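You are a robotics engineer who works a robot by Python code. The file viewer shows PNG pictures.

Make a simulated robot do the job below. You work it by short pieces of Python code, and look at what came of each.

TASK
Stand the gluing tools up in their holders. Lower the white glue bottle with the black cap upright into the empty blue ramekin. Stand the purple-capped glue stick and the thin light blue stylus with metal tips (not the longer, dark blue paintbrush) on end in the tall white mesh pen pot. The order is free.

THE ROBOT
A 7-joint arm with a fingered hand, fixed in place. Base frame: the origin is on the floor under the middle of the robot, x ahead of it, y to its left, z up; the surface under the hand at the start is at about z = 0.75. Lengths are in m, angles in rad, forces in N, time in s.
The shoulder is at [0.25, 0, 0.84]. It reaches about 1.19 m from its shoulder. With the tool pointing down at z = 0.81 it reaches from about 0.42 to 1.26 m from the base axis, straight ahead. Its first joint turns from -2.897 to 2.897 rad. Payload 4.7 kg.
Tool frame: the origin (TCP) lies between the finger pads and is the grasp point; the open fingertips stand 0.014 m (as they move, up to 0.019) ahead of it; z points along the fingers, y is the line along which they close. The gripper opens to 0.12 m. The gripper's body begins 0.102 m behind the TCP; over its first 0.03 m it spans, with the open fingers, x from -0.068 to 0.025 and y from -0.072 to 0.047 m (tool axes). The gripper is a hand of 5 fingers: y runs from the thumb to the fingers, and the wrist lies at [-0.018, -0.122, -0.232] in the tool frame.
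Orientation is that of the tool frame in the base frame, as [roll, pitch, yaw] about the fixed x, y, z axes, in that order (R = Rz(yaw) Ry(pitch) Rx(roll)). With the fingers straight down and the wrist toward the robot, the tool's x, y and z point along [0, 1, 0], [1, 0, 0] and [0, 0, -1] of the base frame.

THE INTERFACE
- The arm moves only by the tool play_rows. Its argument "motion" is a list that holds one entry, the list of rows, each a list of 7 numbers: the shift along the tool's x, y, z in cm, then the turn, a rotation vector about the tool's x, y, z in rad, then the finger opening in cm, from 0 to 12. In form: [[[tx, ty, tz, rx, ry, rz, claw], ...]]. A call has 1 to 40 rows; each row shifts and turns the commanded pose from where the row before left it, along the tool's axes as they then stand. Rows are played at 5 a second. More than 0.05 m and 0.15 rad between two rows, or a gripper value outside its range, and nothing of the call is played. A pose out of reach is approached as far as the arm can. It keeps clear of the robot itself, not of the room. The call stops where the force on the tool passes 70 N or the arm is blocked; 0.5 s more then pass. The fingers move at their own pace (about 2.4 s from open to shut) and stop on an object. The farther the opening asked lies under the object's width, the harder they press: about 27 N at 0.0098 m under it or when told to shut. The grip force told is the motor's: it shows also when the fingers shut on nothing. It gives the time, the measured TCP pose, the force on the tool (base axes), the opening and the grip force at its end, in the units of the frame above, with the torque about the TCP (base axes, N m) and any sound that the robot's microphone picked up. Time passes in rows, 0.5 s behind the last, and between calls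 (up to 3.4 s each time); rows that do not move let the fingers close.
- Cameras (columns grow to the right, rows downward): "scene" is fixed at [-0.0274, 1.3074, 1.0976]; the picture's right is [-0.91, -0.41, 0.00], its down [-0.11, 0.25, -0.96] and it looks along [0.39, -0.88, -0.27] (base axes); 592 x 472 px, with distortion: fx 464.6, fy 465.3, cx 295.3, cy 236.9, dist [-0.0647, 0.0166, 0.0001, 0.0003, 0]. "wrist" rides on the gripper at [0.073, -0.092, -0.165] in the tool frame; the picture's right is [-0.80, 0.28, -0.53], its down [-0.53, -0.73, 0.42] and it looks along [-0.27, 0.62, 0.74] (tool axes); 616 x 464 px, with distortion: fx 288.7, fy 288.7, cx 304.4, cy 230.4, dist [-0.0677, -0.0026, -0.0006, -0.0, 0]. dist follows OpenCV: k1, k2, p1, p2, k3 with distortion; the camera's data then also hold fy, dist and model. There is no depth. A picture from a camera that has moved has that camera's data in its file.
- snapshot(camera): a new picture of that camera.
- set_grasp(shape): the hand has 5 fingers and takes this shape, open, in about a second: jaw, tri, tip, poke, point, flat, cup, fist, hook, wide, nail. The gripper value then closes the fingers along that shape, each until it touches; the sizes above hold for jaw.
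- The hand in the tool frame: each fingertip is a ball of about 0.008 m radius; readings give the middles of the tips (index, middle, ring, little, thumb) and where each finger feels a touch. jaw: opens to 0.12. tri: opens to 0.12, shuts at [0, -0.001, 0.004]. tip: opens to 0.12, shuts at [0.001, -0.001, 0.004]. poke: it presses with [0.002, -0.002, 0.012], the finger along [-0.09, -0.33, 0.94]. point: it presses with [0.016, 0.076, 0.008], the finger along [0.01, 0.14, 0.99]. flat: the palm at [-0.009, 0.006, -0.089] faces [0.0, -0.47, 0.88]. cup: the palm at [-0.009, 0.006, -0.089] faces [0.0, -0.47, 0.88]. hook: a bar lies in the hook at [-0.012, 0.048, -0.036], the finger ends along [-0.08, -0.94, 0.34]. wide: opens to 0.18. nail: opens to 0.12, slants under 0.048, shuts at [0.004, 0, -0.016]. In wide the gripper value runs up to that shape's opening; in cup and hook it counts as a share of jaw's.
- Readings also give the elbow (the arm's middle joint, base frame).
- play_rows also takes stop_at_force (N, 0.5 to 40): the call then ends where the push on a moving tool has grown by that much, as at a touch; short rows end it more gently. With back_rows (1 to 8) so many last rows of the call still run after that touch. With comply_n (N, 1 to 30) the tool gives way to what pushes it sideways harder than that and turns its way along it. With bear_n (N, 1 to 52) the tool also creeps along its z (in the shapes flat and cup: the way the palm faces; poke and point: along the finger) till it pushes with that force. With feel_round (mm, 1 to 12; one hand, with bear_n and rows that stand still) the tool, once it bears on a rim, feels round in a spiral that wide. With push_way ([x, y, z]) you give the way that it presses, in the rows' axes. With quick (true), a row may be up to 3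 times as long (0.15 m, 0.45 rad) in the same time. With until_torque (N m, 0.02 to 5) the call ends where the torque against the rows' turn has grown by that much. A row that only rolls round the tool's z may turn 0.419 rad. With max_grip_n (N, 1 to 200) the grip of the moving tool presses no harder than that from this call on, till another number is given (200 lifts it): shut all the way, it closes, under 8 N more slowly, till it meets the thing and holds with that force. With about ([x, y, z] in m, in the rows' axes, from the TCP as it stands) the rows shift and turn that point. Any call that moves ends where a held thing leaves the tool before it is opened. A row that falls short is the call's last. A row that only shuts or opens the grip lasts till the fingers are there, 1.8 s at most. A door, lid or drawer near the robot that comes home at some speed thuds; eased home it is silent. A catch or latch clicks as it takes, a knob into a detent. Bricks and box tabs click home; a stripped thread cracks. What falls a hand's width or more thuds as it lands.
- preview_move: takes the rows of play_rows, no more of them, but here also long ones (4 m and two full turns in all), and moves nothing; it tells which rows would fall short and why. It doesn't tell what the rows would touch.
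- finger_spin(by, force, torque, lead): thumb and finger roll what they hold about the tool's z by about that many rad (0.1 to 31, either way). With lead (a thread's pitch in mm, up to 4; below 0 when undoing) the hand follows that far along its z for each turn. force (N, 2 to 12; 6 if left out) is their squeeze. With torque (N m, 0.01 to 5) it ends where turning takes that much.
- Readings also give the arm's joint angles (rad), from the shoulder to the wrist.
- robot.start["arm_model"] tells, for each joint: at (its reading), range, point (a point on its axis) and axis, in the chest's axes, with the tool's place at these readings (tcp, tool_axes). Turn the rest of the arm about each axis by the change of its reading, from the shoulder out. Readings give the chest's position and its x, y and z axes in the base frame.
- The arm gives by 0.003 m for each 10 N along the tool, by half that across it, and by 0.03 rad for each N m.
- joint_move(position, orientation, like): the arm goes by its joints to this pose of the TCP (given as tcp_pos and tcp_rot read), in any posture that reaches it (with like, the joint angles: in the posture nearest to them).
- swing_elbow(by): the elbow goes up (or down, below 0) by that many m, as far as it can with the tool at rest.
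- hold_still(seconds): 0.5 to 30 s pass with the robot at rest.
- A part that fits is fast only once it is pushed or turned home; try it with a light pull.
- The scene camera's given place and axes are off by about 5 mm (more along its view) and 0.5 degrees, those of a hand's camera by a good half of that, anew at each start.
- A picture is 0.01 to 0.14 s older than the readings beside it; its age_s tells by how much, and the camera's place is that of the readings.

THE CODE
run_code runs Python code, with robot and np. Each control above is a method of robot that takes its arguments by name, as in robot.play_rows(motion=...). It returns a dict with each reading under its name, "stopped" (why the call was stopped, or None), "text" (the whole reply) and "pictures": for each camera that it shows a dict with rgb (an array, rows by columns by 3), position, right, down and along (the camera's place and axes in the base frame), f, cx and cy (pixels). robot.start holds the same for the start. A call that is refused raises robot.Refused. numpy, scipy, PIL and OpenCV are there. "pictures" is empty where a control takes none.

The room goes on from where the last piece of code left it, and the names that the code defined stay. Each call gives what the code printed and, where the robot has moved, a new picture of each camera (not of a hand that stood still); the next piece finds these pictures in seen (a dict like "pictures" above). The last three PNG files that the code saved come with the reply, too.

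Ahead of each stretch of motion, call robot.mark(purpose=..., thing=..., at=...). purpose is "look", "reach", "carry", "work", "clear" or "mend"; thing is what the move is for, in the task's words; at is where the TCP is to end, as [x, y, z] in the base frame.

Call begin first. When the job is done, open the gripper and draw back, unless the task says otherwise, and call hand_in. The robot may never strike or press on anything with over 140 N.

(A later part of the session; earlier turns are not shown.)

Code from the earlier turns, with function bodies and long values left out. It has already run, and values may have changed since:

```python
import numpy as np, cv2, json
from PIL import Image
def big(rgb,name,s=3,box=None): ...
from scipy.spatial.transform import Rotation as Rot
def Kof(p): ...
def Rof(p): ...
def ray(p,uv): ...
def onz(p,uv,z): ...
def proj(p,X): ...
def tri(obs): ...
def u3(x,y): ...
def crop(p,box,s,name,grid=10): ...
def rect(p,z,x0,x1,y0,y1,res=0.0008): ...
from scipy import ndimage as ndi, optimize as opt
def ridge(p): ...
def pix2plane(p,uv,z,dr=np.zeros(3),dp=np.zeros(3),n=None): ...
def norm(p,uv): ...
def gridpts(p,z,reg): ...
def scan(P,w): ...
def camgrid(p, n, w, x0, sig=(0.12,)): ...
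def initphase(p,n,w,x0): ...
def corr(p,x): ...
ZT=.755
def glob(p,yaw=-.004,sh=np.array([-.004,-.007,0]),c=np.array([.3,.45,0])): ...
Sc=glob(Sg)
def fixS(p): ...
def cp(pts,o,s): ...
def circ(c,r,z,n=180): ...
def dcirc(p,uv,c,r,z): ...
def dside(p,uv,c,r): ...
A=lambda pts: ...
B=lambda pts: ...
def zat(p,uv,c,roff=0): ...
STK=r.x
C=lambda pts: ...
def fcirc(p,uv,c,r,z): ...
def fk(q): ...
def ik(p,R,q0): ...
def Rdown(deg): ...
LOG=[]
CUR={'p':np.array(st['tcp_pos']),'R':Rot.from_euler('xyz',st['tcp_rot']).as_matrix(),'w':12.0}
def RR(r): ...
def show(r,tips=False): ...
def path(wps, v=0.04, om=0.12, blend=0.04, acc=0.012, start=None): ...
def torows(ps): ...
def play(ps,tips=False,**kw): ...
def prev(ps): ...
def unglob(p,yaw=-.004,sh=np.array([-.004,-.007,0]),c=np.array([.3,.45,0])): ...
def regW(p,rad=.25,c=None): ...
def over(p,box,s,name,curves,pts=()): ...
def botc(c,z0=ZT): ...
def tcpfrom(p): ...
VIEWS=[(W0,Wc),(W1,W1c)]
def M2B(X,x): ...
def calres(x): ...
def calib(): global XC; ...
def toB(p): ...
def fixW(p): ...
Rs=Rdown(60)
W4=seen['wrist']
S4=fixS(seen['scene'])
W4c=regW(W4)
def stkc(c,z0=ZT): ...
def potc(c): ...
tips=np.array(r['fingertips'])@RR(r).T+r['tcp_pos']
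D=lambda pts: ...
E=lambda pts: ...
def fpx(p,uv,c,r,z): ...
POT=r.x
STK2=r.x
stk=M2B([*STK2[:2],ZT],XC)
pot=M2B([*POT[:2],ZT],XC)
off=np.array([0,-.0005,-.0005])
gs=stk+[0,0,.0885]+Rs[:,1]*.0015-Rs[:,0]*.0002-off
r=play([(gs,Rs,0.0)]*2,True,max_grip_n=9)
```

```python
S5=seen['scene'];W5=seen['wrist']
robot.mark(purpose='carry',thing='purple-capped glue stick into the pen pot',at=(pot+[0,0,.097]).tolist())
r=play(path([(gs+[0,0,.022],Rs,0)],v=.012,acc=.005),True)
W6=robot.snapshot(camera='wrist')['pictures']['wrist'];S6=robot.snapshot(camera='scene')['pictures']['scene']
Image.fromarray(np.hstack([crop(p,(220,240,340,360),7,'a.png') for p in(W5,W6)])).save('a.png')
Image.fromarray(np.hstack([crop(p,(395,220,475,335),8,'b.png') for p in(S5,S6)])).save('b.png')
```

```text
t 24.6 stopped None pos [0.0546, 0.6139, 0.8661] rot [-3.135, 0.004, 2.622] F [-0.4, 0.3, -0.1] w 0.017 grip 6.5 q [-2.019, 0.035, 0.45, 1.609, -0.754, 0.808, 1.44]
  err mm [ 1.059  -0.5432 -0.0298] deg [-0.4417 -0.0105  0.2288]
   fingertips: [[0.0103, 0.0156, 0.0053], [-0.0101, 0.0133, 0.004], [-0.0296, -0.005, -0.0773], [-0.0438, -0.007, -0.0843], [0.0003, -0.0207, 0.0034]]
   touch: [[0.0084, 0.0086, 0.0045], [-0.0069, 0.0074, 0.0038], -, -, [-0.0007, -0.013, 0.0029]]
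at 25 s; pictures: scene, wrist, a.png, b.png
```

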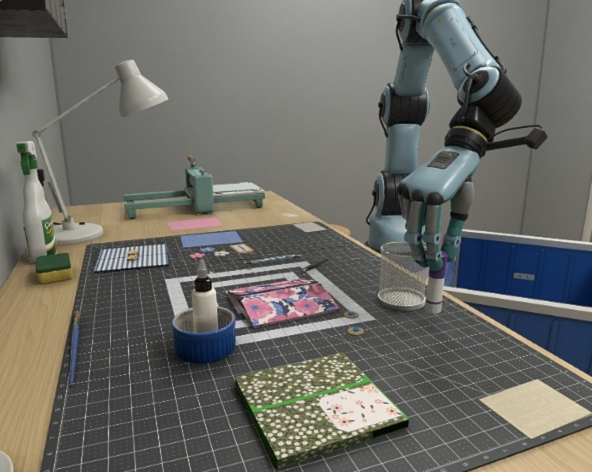

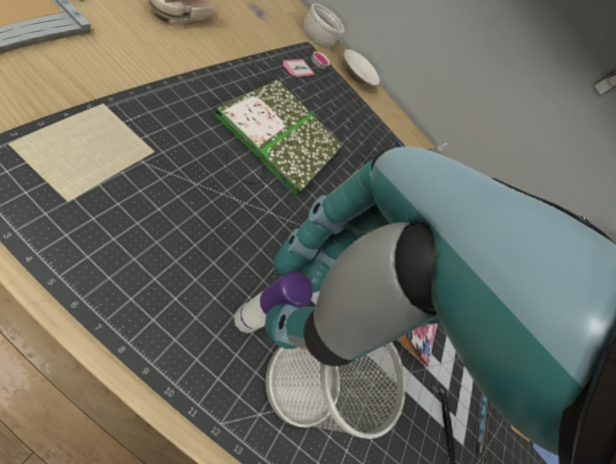

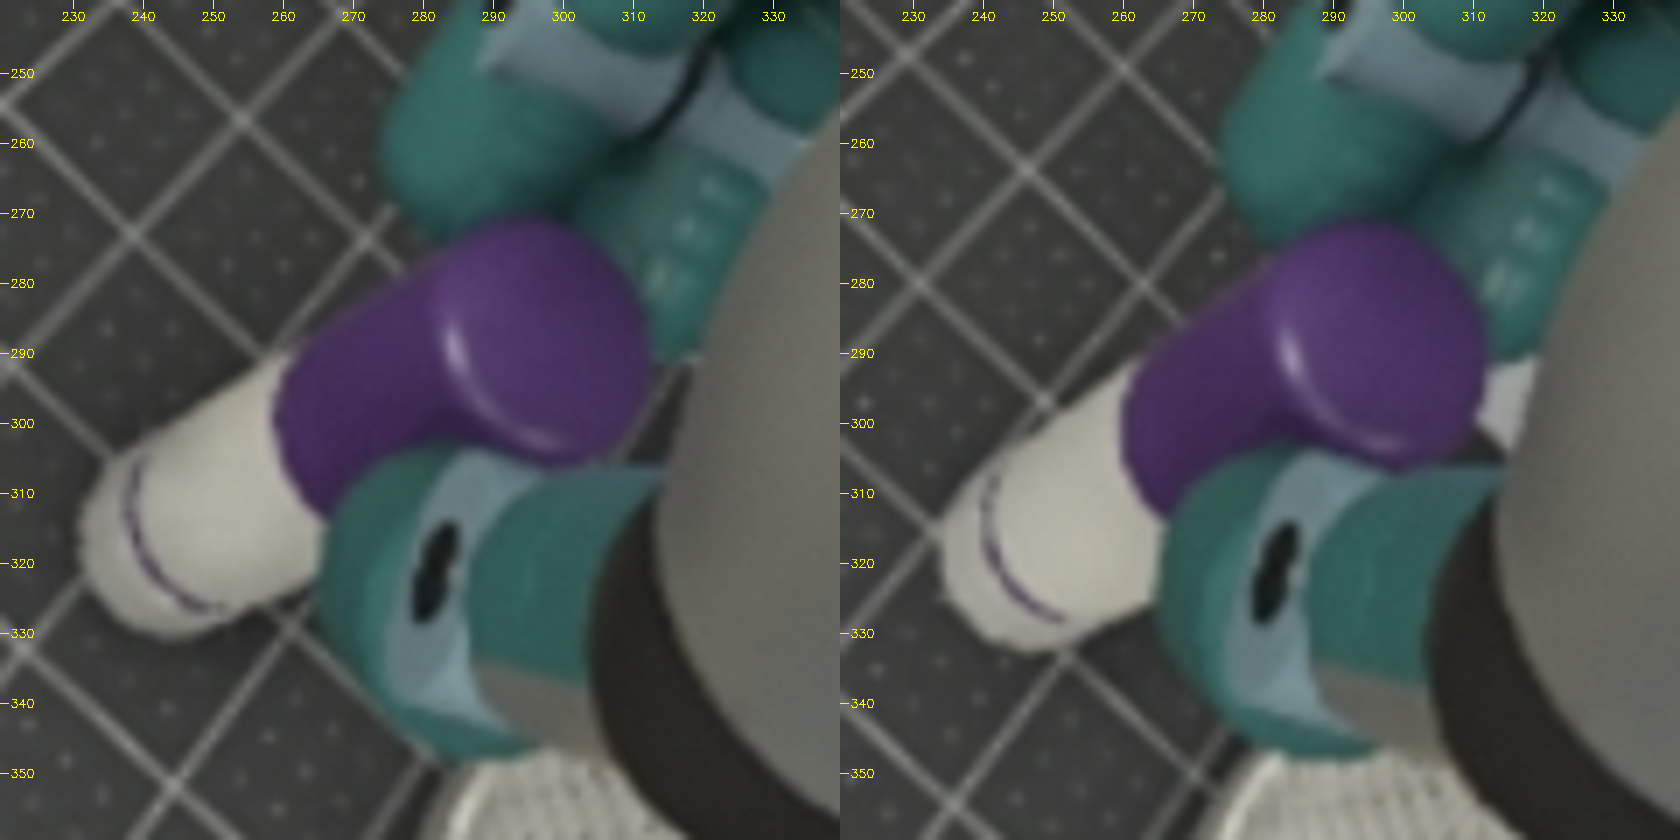

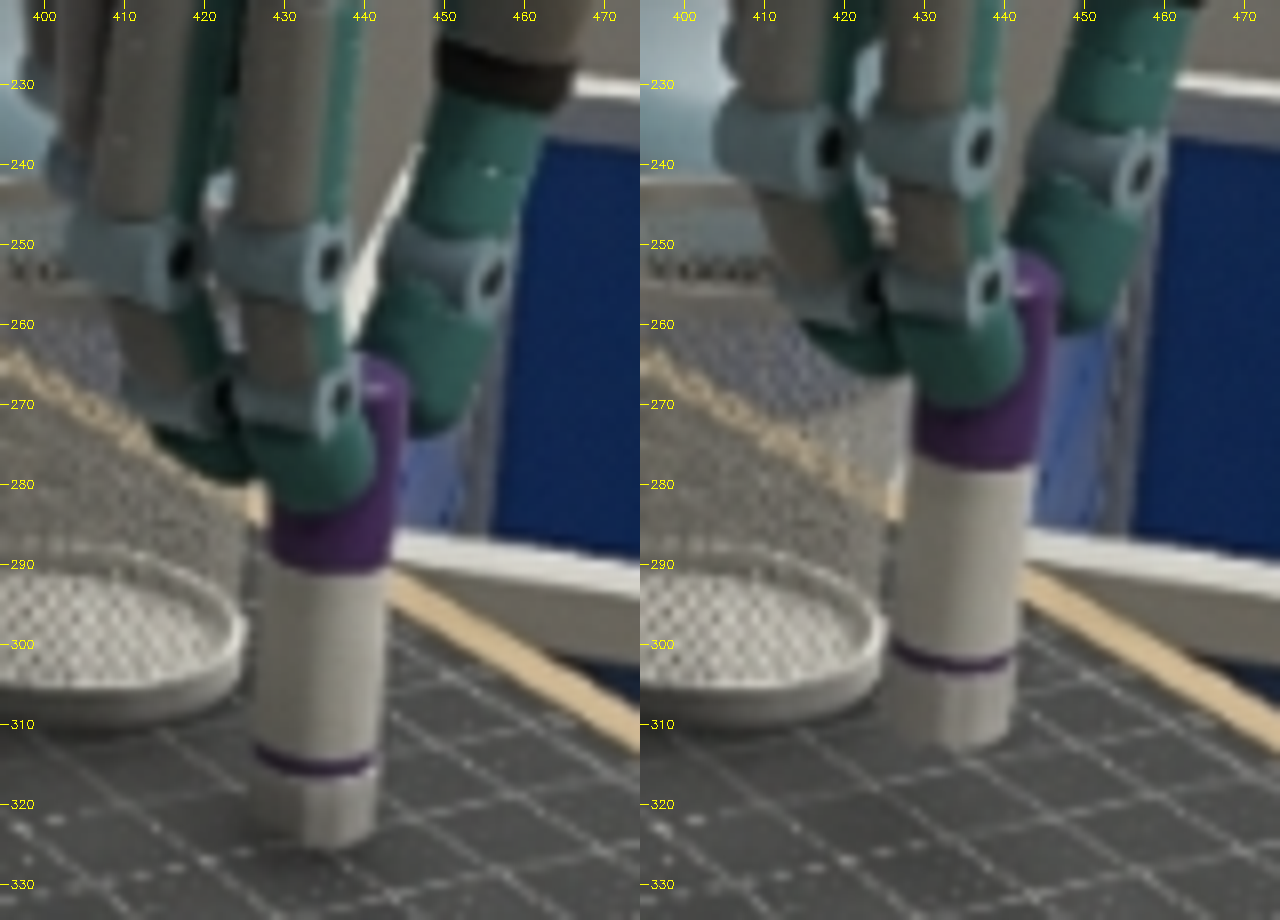

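```python
W6c=regW(W6);VIEWS.append((W6,W6c));W5c=regW(W5);VIEWS.append((W5,W5c));calib()
def dline(p,uv,P,u,r):
    out=[]
    for q in uv:
        o,d=ray(p,q);nn=np.cross(d,u);nn/=np.linalg.norm(nn);out.append((abs((P-o)@nn)-r)/np.linalg.norm(P-o)*p['f'])
    return np.array(out)
def centre_line(p,a,b,P,u):
    return dline(p,[a],P,u,0)-dline(p,[b],P,u,0)
Fw=lambda pts:cp(np.array(pts)-[840,0],(220,240),7);Fs=lambda pts:cp(np.array(pts)-[640,0],(395,220),8)
def edge(p,a,b):
    a=np.array(a,float);b=np.array(b,float);t=np.linspace(0,1,60);q=a+(b-a)*t[:,None]
    v=np.array([ndi.map_coordinates(p['rgb'][...,c].astype(float),[q[:,1],q[:,0]],order=3) for c in range(3)]).T
    g=np.linalg.norm(np.gradient(ndi.gaussian_filter1d(v,2,axis=0),axis=0),axis=1);return q[np.argmax(g)]
# displacement of the stick's foot and top relative to the hand, between the two wrist pictures
g5=cv2.cvtColor(W5['rgb'],cv2.COLOR_RGB2GRAY);
P5,R5=W5c['position'],Rof(W5c)
foot5=np.array([*STK2[:2],ZT+.018]);top5=np.array([*STK2[:2],ZT+.094])
print(proj(W5c,[foot5,top5]))
def stk3(P,u):
    a=np.cross(u,[1,0,0]);a/=np.linalg.norm(a);b=np.cross(u,a);t=np.linspace(0,2*np.pi,90)
    return [P+u*h+r*(np.outer(np.cos(t),a)+np.outer(np.sin(t),b)) for h,r in((.001,.0118),(.018,.0122),(.059,.0126),(.094,.012))]
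S6c=fixS(S6)
def res(x):
    P=np.array([x[0],x[1],ZT+.0215]);u=np.array([x[2],x[3],1]);u/=np.linalg.norm(u)
    return np.r_[dline(W6c,Fw([(1010,452),(1110,378),(1075,643),(1150,603)]),P,u,x[4]-.0004),dline(W6c,Fw([(1260,265),(1440,455)]),P,u,x[4]),dline(S6c,Fs([(891,650),(1018,650),(908,470),(1036,470)]),P,u,x[4]-.0004),dline(S6c,Fs([(1059,290)]),P,u,x[4])]
r=opt.least_squares(res,[*STK2[:2],0,0,.0126]);print(r.x,r.fun.round(1))
Pf=np.array([r.x[0],r.x[1],ZT+.0215]);uf=np.array([r.x[2],r.x[3],1]);uf/=np.linalg.norm(uf)
over(W6c,(220,240,340,360),8,'a.png',stk3(Pf,uf));over(S6c,(395,220,475,335),8,'b.png',stk3(Pf,uf))
over(W6c,(250,320,420,450),7,'c.png',potc(POT))
rr=LOG[-1];print('foot in tool',RR(rr).T@(M2B(Pf,XC)-rr['tcp_pos']),'axis in tool',RR(rr).T@uf,'top',RR(rr).T@(M2B(Pf+uf*.097,XC)-rr['tcp_pos']))
```

```text
n 38784 score -0.3921427023358077 dpos mm [3.3367 4.0371 0.1719] drot mrad [-2.3993 -3.7997 -0.8877]
n 41555 score -0.3859073685182335 dpos mm [3.9002 3.8564 0.1528] drot mrad [-2.5036 -2.9149 -1.2066]
mat [ 0.8673 -3.652   0.1384  4.9731] handeye [ 4.7179  1.9017  1.8088  0.6439  0.2049 -5.1539]
sd [0.8983 0.9208 2.7676 1.3462 1.6609 1.402  2.1213 1.0195 0.9304 1.226 ]
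[ 0.4  0.3 -0.2 -0.2  0.2  0.1 -0.6 -0.  -0.5  0.1 -0.5  0.1  0.1 -0.7  0.4 -0.2 -0.4 -0.3 -0.6  0.4 -0.3  0.1  0.4 -0.2 -0.6  0.8  0.4  0.2 -0.3
 -0.2  1.  -0.5  0.   0.1  0.7 -0.   0.3 -0.2  0.1  0.1  0.3  0.2  1.6  0.6  0.6  0.1  0.  -1.   0.  -0.5  0.3 -0.9]
[[250.7404 311.7245]
 [294.998  288.7336]]
[ 0.0542  0.6145 -0.011   0.0465  0.0126] [ 0.2  0.1  0.2  0.  -0.3 -0.1 -0.  -0.1 -0.1 -0.2  0.1]
foot in tool [-0.0021 -0.0029  0.0895] axis in tool [ 0.0286  0.0283 -0.9992] top [ 0.0007 -0.0001 -0.0074]
at 25 s; pictures: a.png, b.png, c.png
```

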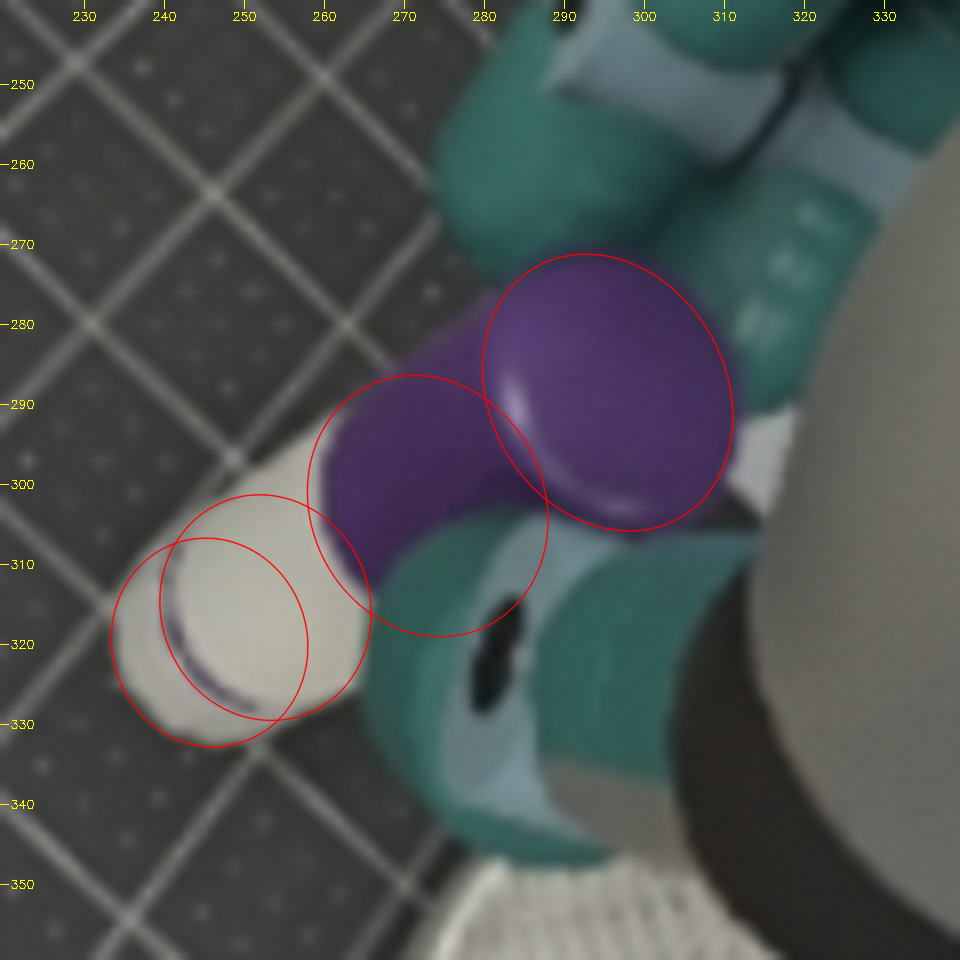

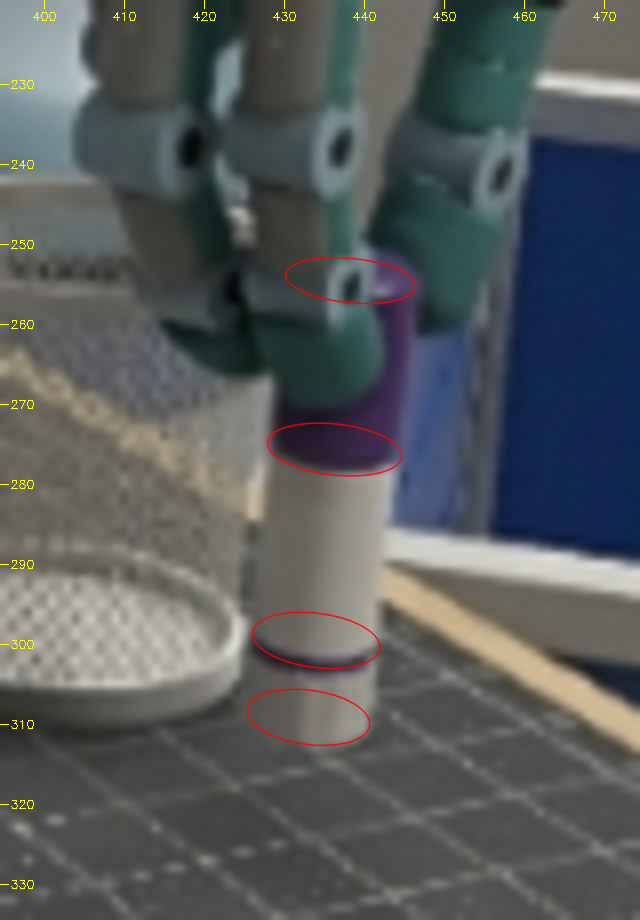

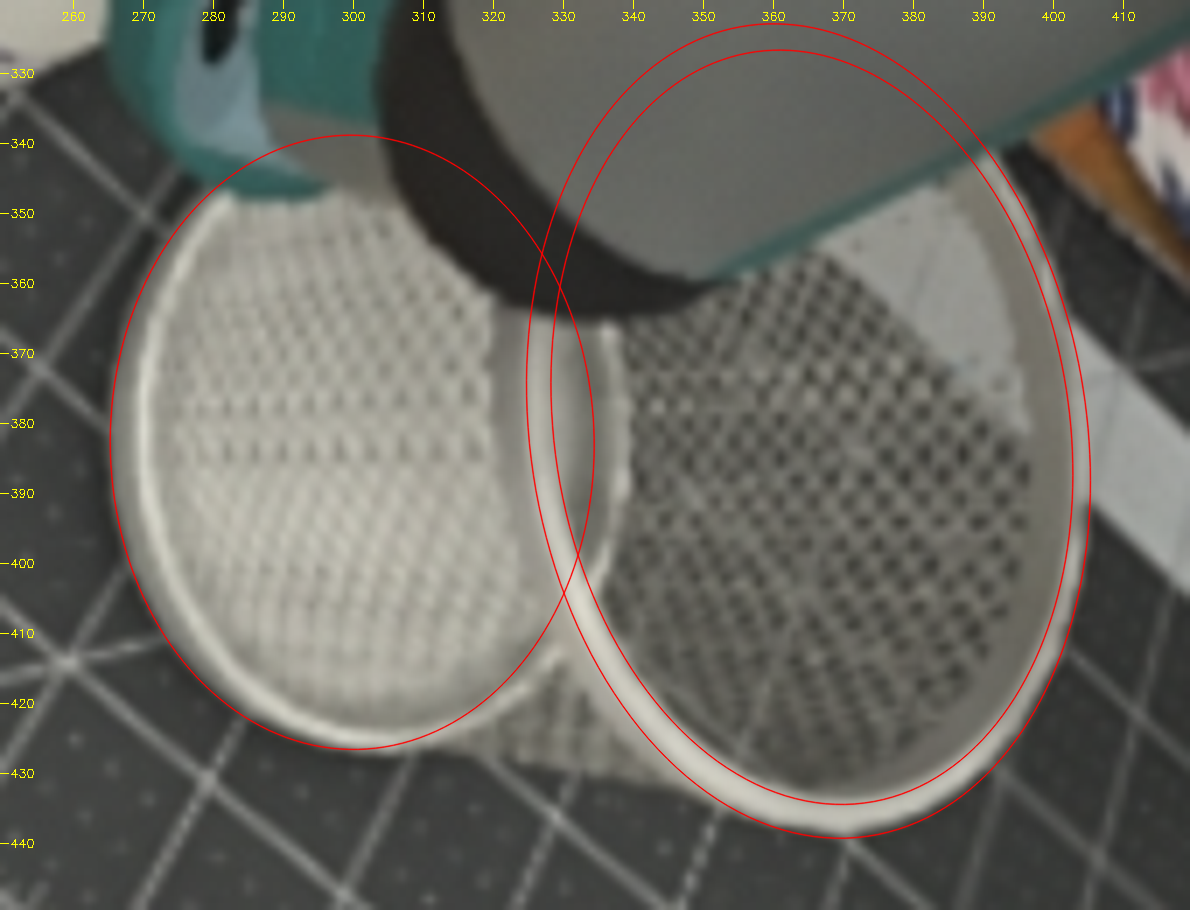

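```python
pot=M2B([*POT[:2],ZT],XC);rr=LOG[-1];off=np.array(rr['tcp_pos'])-CUR['p'];off=np.array([.0008,-.0006,0]);print(pot,off)
ub=Rot.from_rotvec([0,0,XC[3]]).apply(uf);ax=np.cross(ub,[0,0,1])
Rp=Rot.from_rotvec(ax).as_matrix()@Rs
pp=pot-Rp[:,1]*.0012-off;pp[2]=0
ps=path([([gs[0],gs[1],.972],Rs,0),(pp+[0,0,.972],Rp,0),(pp+[0,0,.861],Rp,0)],v=.026,acc=.007,blend=.025)
for p,R,w in ps: print(p)
r=play(ps,True)
W7=seen['wrist']
```

```text
[0.1192 0.5484 0.7551] [ 0.0008 -0.0006  0.    ]
[0.0535 0.6144 0.8697]
[0.0535 0.6144 0.8799]
[0.0535 0.6144 0.8968]
[0.0535 0.6144 0.9201]
[0.0535 0.6144 0.9452]
[0.0559 0.612  0.967 ]
[0.0699 0.5975 0.972 ]
[0.0874 0.5794 0.972 ]
[0.1049 0.5613 0.9719]
[0.1166 0.5492 0.9637]
[0.1178 0.548  0.9401]
[0.1178 0.548  0.9149]
[0.1178 0.548  0.8917]
[0.1178 0.548  0.8748]
[0.1178 0.548  0.8646]
[0.1178 0.548  0.861 ]
t 28.2 stopped None pos [0.1192, 0.5473, 0.8617] rot [3.112, -0.022, 2.622] F [-0.8, -1.2, 0.2] w 0.017 grip 6.2 q [-1.962, -0.194, 0.534, 1.819, -0.845, 0.703, 1.506]
  err mm [ 1.4314 -0.6878  0.7   ] deg [-0.5615 -0.4002  0.2048]
   fingertips: [[0.0097, 0.0162, 0.0051], [-0.0107, 0.0145, 0.0051], [-0.0296, -0.005, -0.0773], [-0.0438, -0.007, -0.0843], [0.0003, -0.0199, 0.003]]
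   touch: [[0.008, 0.0104, 0.0044], [-0.008, 0.0078, 0.0051], -, -, [-0.0014, -0.0125, 0.0029]]
at 28 s; pictures: scene, wrist
```

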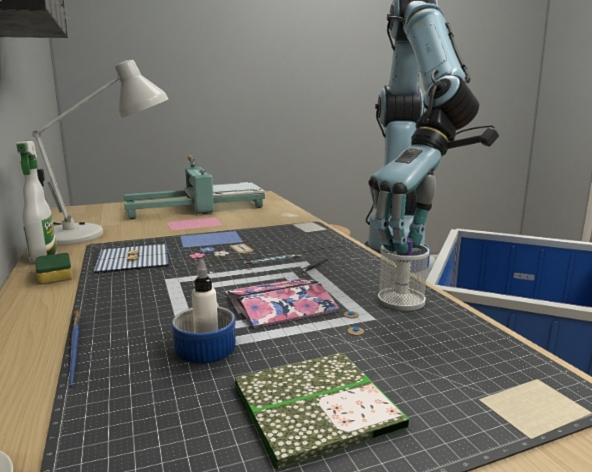

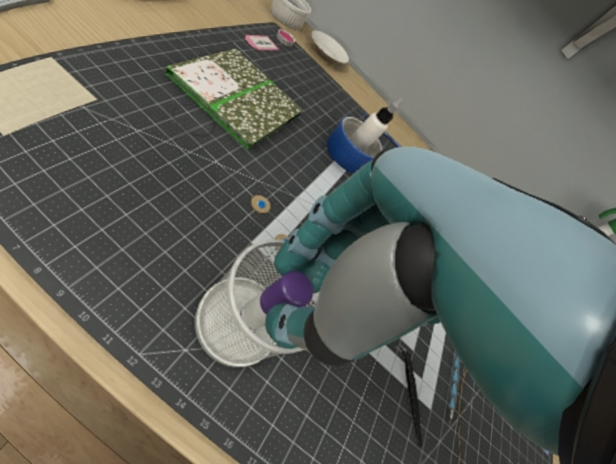

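```python
W7=seen['wrist'];S7=fixS(seen['scene']);W7c=regW(W7);VIEWS.append((W7,W7c));calib()
over(W7c,(185,225,345,375),7,'a.png',potc(POT))
rr=LOG[-1];tips=np.array(rr['fingertips'])@RR(rr).T+rr['tcp_pos']
over(toB(S7),(365,205,445,320),9,'b.png',[],tips)
print((tips-M2B([*POT[:2],POT[3]],XC))@Rp)
```

```text
n 45331 score -0.41069937938445344 dpos mm [3.9356 4.0393 0.1102] drot mrad [-2.0933 -2.1316 -1.9655]
mat [ 0.9427 -3.7192 -0.124   5.05  ] handeye [ 4.659   2.0015  2.0648  0.6242  0.1854 -5.0956]
sd [0.8935 0.89   2.7436 1.2707 1.6421 1.3922 2.0963 0.9584 0.8781 1.1544]
[ 0.4  0.3 -0.2 -0.2  0.2 -0.  -0.5  0.1 -0.5  0.2 -0.5  0.1  0.2 -0.7  0.4 -0.2 -0.4 -0.3 -0.6  0.5 -0.3  0.1  0.5 -0.2 -0.6  0.9  0.4  0.2 -0.2
 -0.3  1.  -0.3  0.   0.1  0.7 -0.1  0.3 -0.1  0.1  0.1  0.3  0.1 -0.2 -0.7 -0.  -0.  -0.2  0.4  1.6  0.7  0.7  0.1  0.  -1.   0.  -0.5  0.3 -0.9]
[[ 0.0095  0.0155 -0.0046]
 [-0.0109  0.0139 -0.0048]
 [-0.0289 -0.0051 -0.0875]
 [-0.0431 -0.007  -0.0947]
 [ 0.     -0.0205 -0.007 ]]
at 28 s; pictures: a.png, b.png
```

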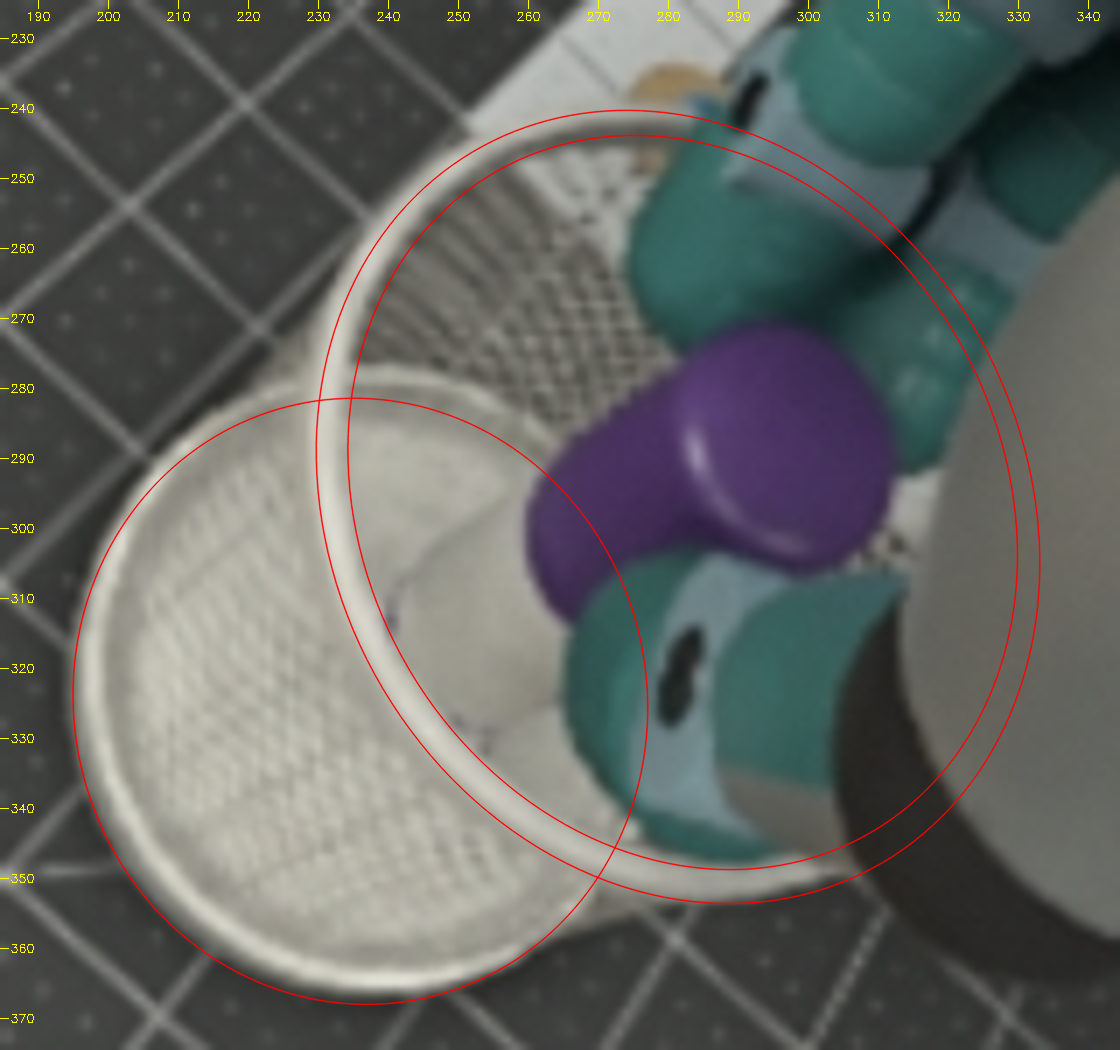

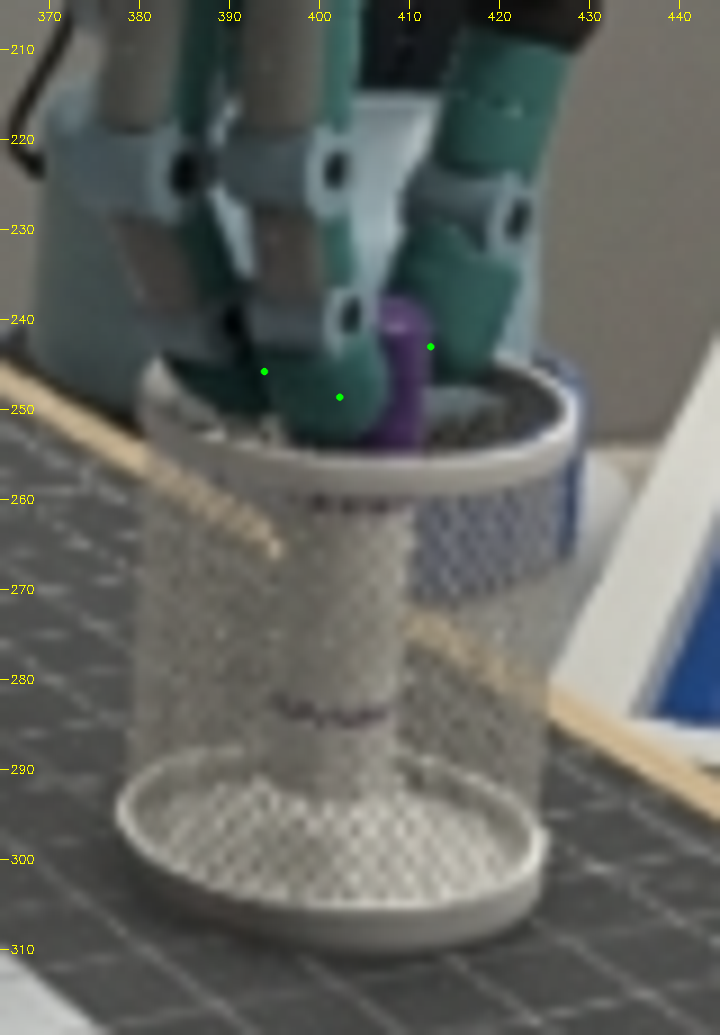

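```python
p0=CUR['p'].copy();sh=-Rp[:,1]*.0015+Rp[:,0]*.0008
ps=[(p0+sh*min(1,i/2)-[0,0,.0014*i],Rp,0.) for i in range(1,11)]
r=play(ps,True,stop_at_force=1.5)
W8=seen['wrist']
```

```text
t 30.6 stopped stopped in row 10: the force on the tool changed by as much as was asked; the commanded pose now lies on the row's line, as far along as the tool got pos [0.1176, 0.5474, 0.8512] rot [3.112, -0.024, 2.622] F [-0.1, 0.1, 0.5] w 0.0156 grip 6.2 q [-1.965, -0.19, 0.552, 1.819, -0.864, 0.691, 1.536]
  err mm [1.2744 0.3106 4.2255] deg [-0.5044 -0.3008  0.2051]
   fingertips: [[0.0114, 0.0157, 0.0053], [-0.0111, 0.0151, 0.0049], [-0.0296, -0.005, -0.0773], [-0.0438, -0.007, -0.0843], [-0.0011, -0.0212, 0.0037]]
   touch: [[0.0079, 0.0089, 0.0047], [-0.0076, 0.0094, 0.0047], -, -, [-0.0004, -0.0127, 0.0043]]
   stopped in row 10: the force on the tool changed by as much as was asked; the commanded pose now lies on the row's line, as far along as the tool got
at 31 s; pictures: scene, wrist
```

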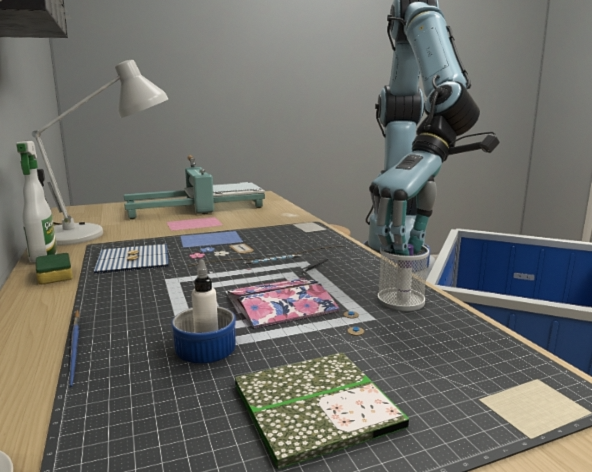

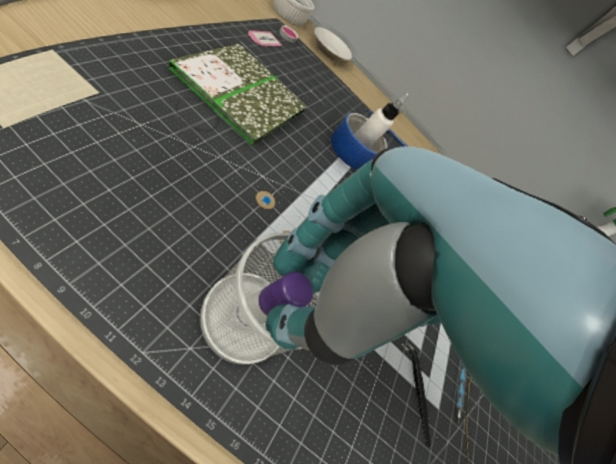

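```python
W8=seen['wrist'];S8=fixS(seen['scene']);W8c=regW(W8);VIEWS.append((W8,W8c));calib()
Image.fromarray(np.hstack([crop(p,(195,225,335,375),6,'a.png') for p in(W7,W8)])).save('a.png')
Image.fromarray(np.hstack([crop(p,(365,215,445,320),9,'b.png') for p in(S7,S8)])).save('b.png')
over(W8c,(185,225,345,375),7,'c.png',potc(POT)+stk3(np.array([POT[0]-.002,POT[1]-.001,ZT+.006]),np.array([0,0,1.])))
```

```text
n 47088 score -0.40574742398047303 dpos mm [ 3.162   2.8005 -0.1667] drot mrad [-1.1296 -2.886  -0.3569]
mat [ 0.8736 -3.5822  0.0969  5.1378] handeye [ 4.6276  1.8765  1.8557  0.8164  0.1607 -5.1769]
sd [0.8903 0.8698 2.7273 1.2224 1.6306 1.3855 2.0792 0.9127 0.8379 1.1032]
[ 0.4  0.3 -0.3 -0.2  0.2  0.  -0.6 -0.  -0.5  0.2 -0.5  0.1  0.1 -0.8  0.4 -0.1 -0.4 -0.3 -0.7  0.4 -0.3  0.1  0.4 -0.2 -0.7  0.8  0.3  0.3 -0.3
 -0.2  0.9 -0.4  0.   0.2  0.7 -0.   0.2 -0.2  0.   0.2  0.3  0.1 -0.3 -0.8 -0.   0.  -0.2  0.5  0.6  0.7  0.3 -0.5  0.2 -0.3  1.5  0.6  0.6  0.2
  0.  -1.   0.  -0.5  0.3 -0.9]
at 31 s; pictures: a.png, b.png, c.png
```

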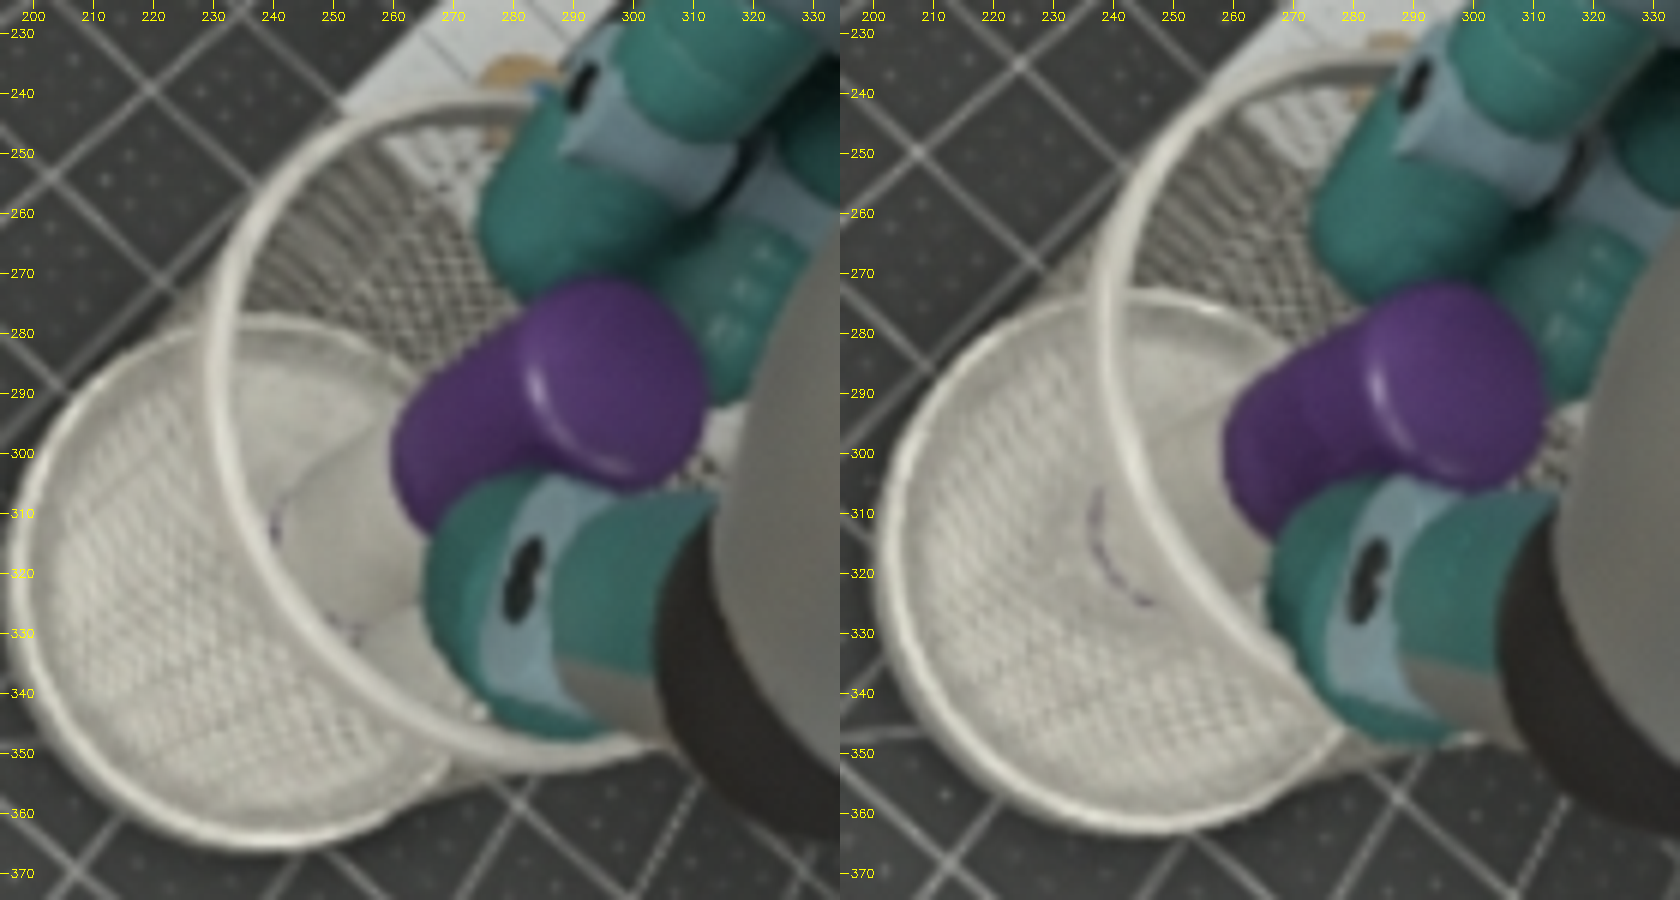

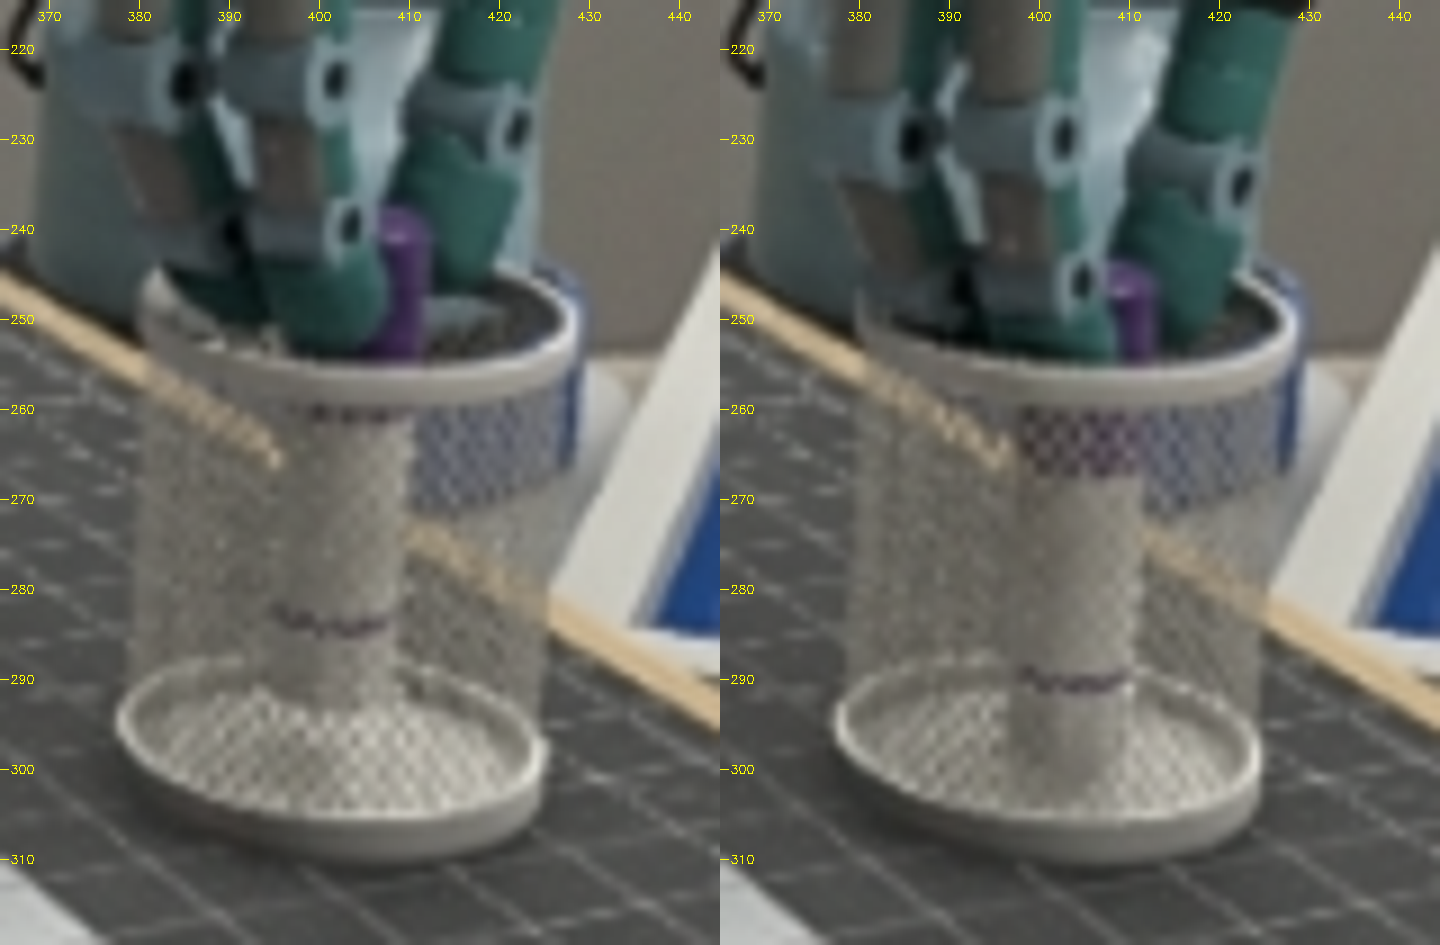

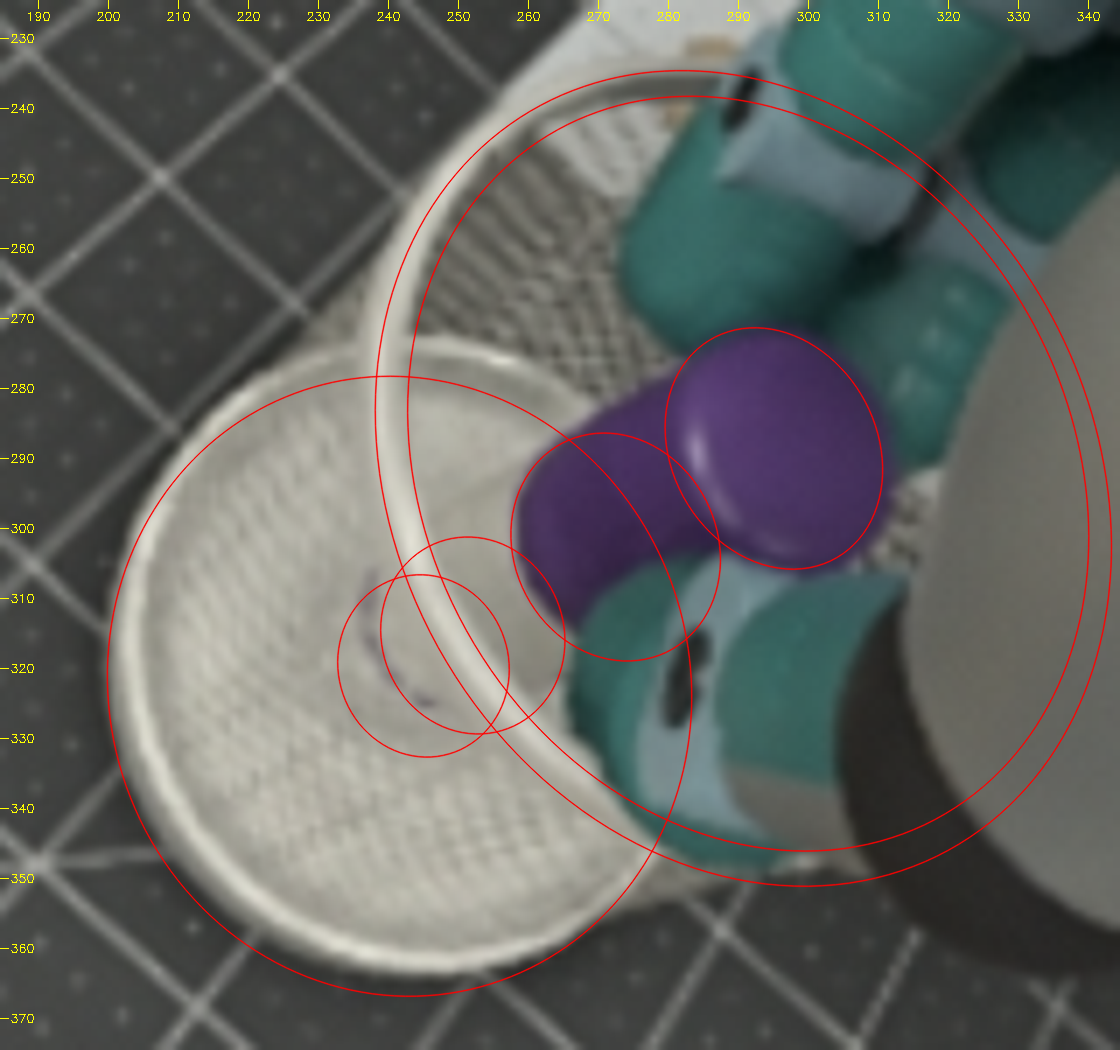

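```python
p0=CUR['p'].copy();R8=CUR['R'].copy()
robot.mark(purpose='clear',thing='purple-capped glue stick',at=[float(p0[0]),float(p0[1]),.91])
r=play([(p0+[0,0,.0015],R8,2.15)]*3,True)
W9=seen['wrist']
```

```text
t 31.7 stopped None pos [0.118, 0.5472, 0.8519] rot [3.112, -0.024, 2.622] F [-0.3, 0.3, 0.0] w 0.0199 grip 0.1 q [-1.965, -0.19, 0.548, 1.817, -0.86, 0.693, 1.529]
  err mm [ 0.4 -0.2 -0.8] deg [0. 0. 0.]
   mean force: [0.15, -0.23, -0.22]
   fingertips: [[0.0104, 0.0185, 0.0054], [-0.0114, 0.0173, 0.0052], [-0.0296, -0.005, -0.0773], [-0.0438, -0.007, -0.0843], [-0.0014, -0.0237, 0.004]]
   touch: [-, -, -, -, [-0.0002, -0.0332, 0.0016]]
at 32 s; pictures: scene, wrist
```

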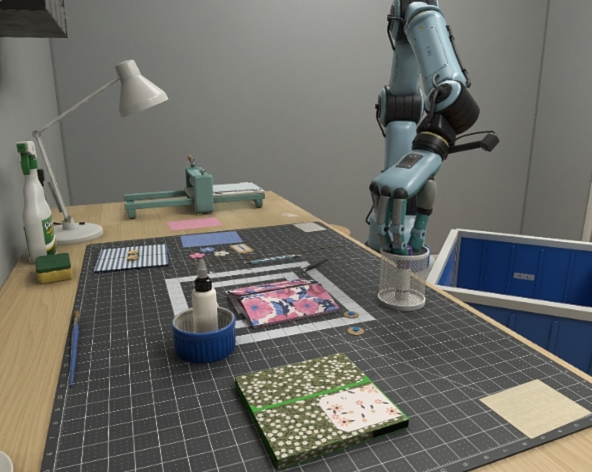

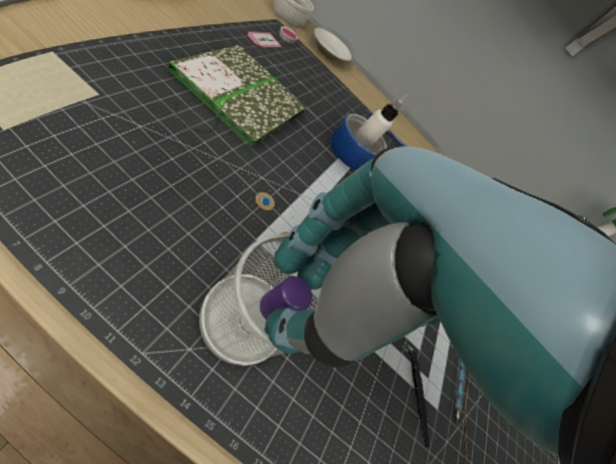

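```python
W9=seen['wrist'];S9=fixS(seen['scene'])
Image.fromarray(np.hstack([crop(p,(195,225,335,375),6,'a.png') for p in(W8,W9)])).save('a.png')
Image.fromarray(np.hstack([crop(p,(365,215,445,320),9,'b.png') for p in(S8,S9)])).save('b.png')
```

```text
at 32 s; pictures: a.png, b.png
```

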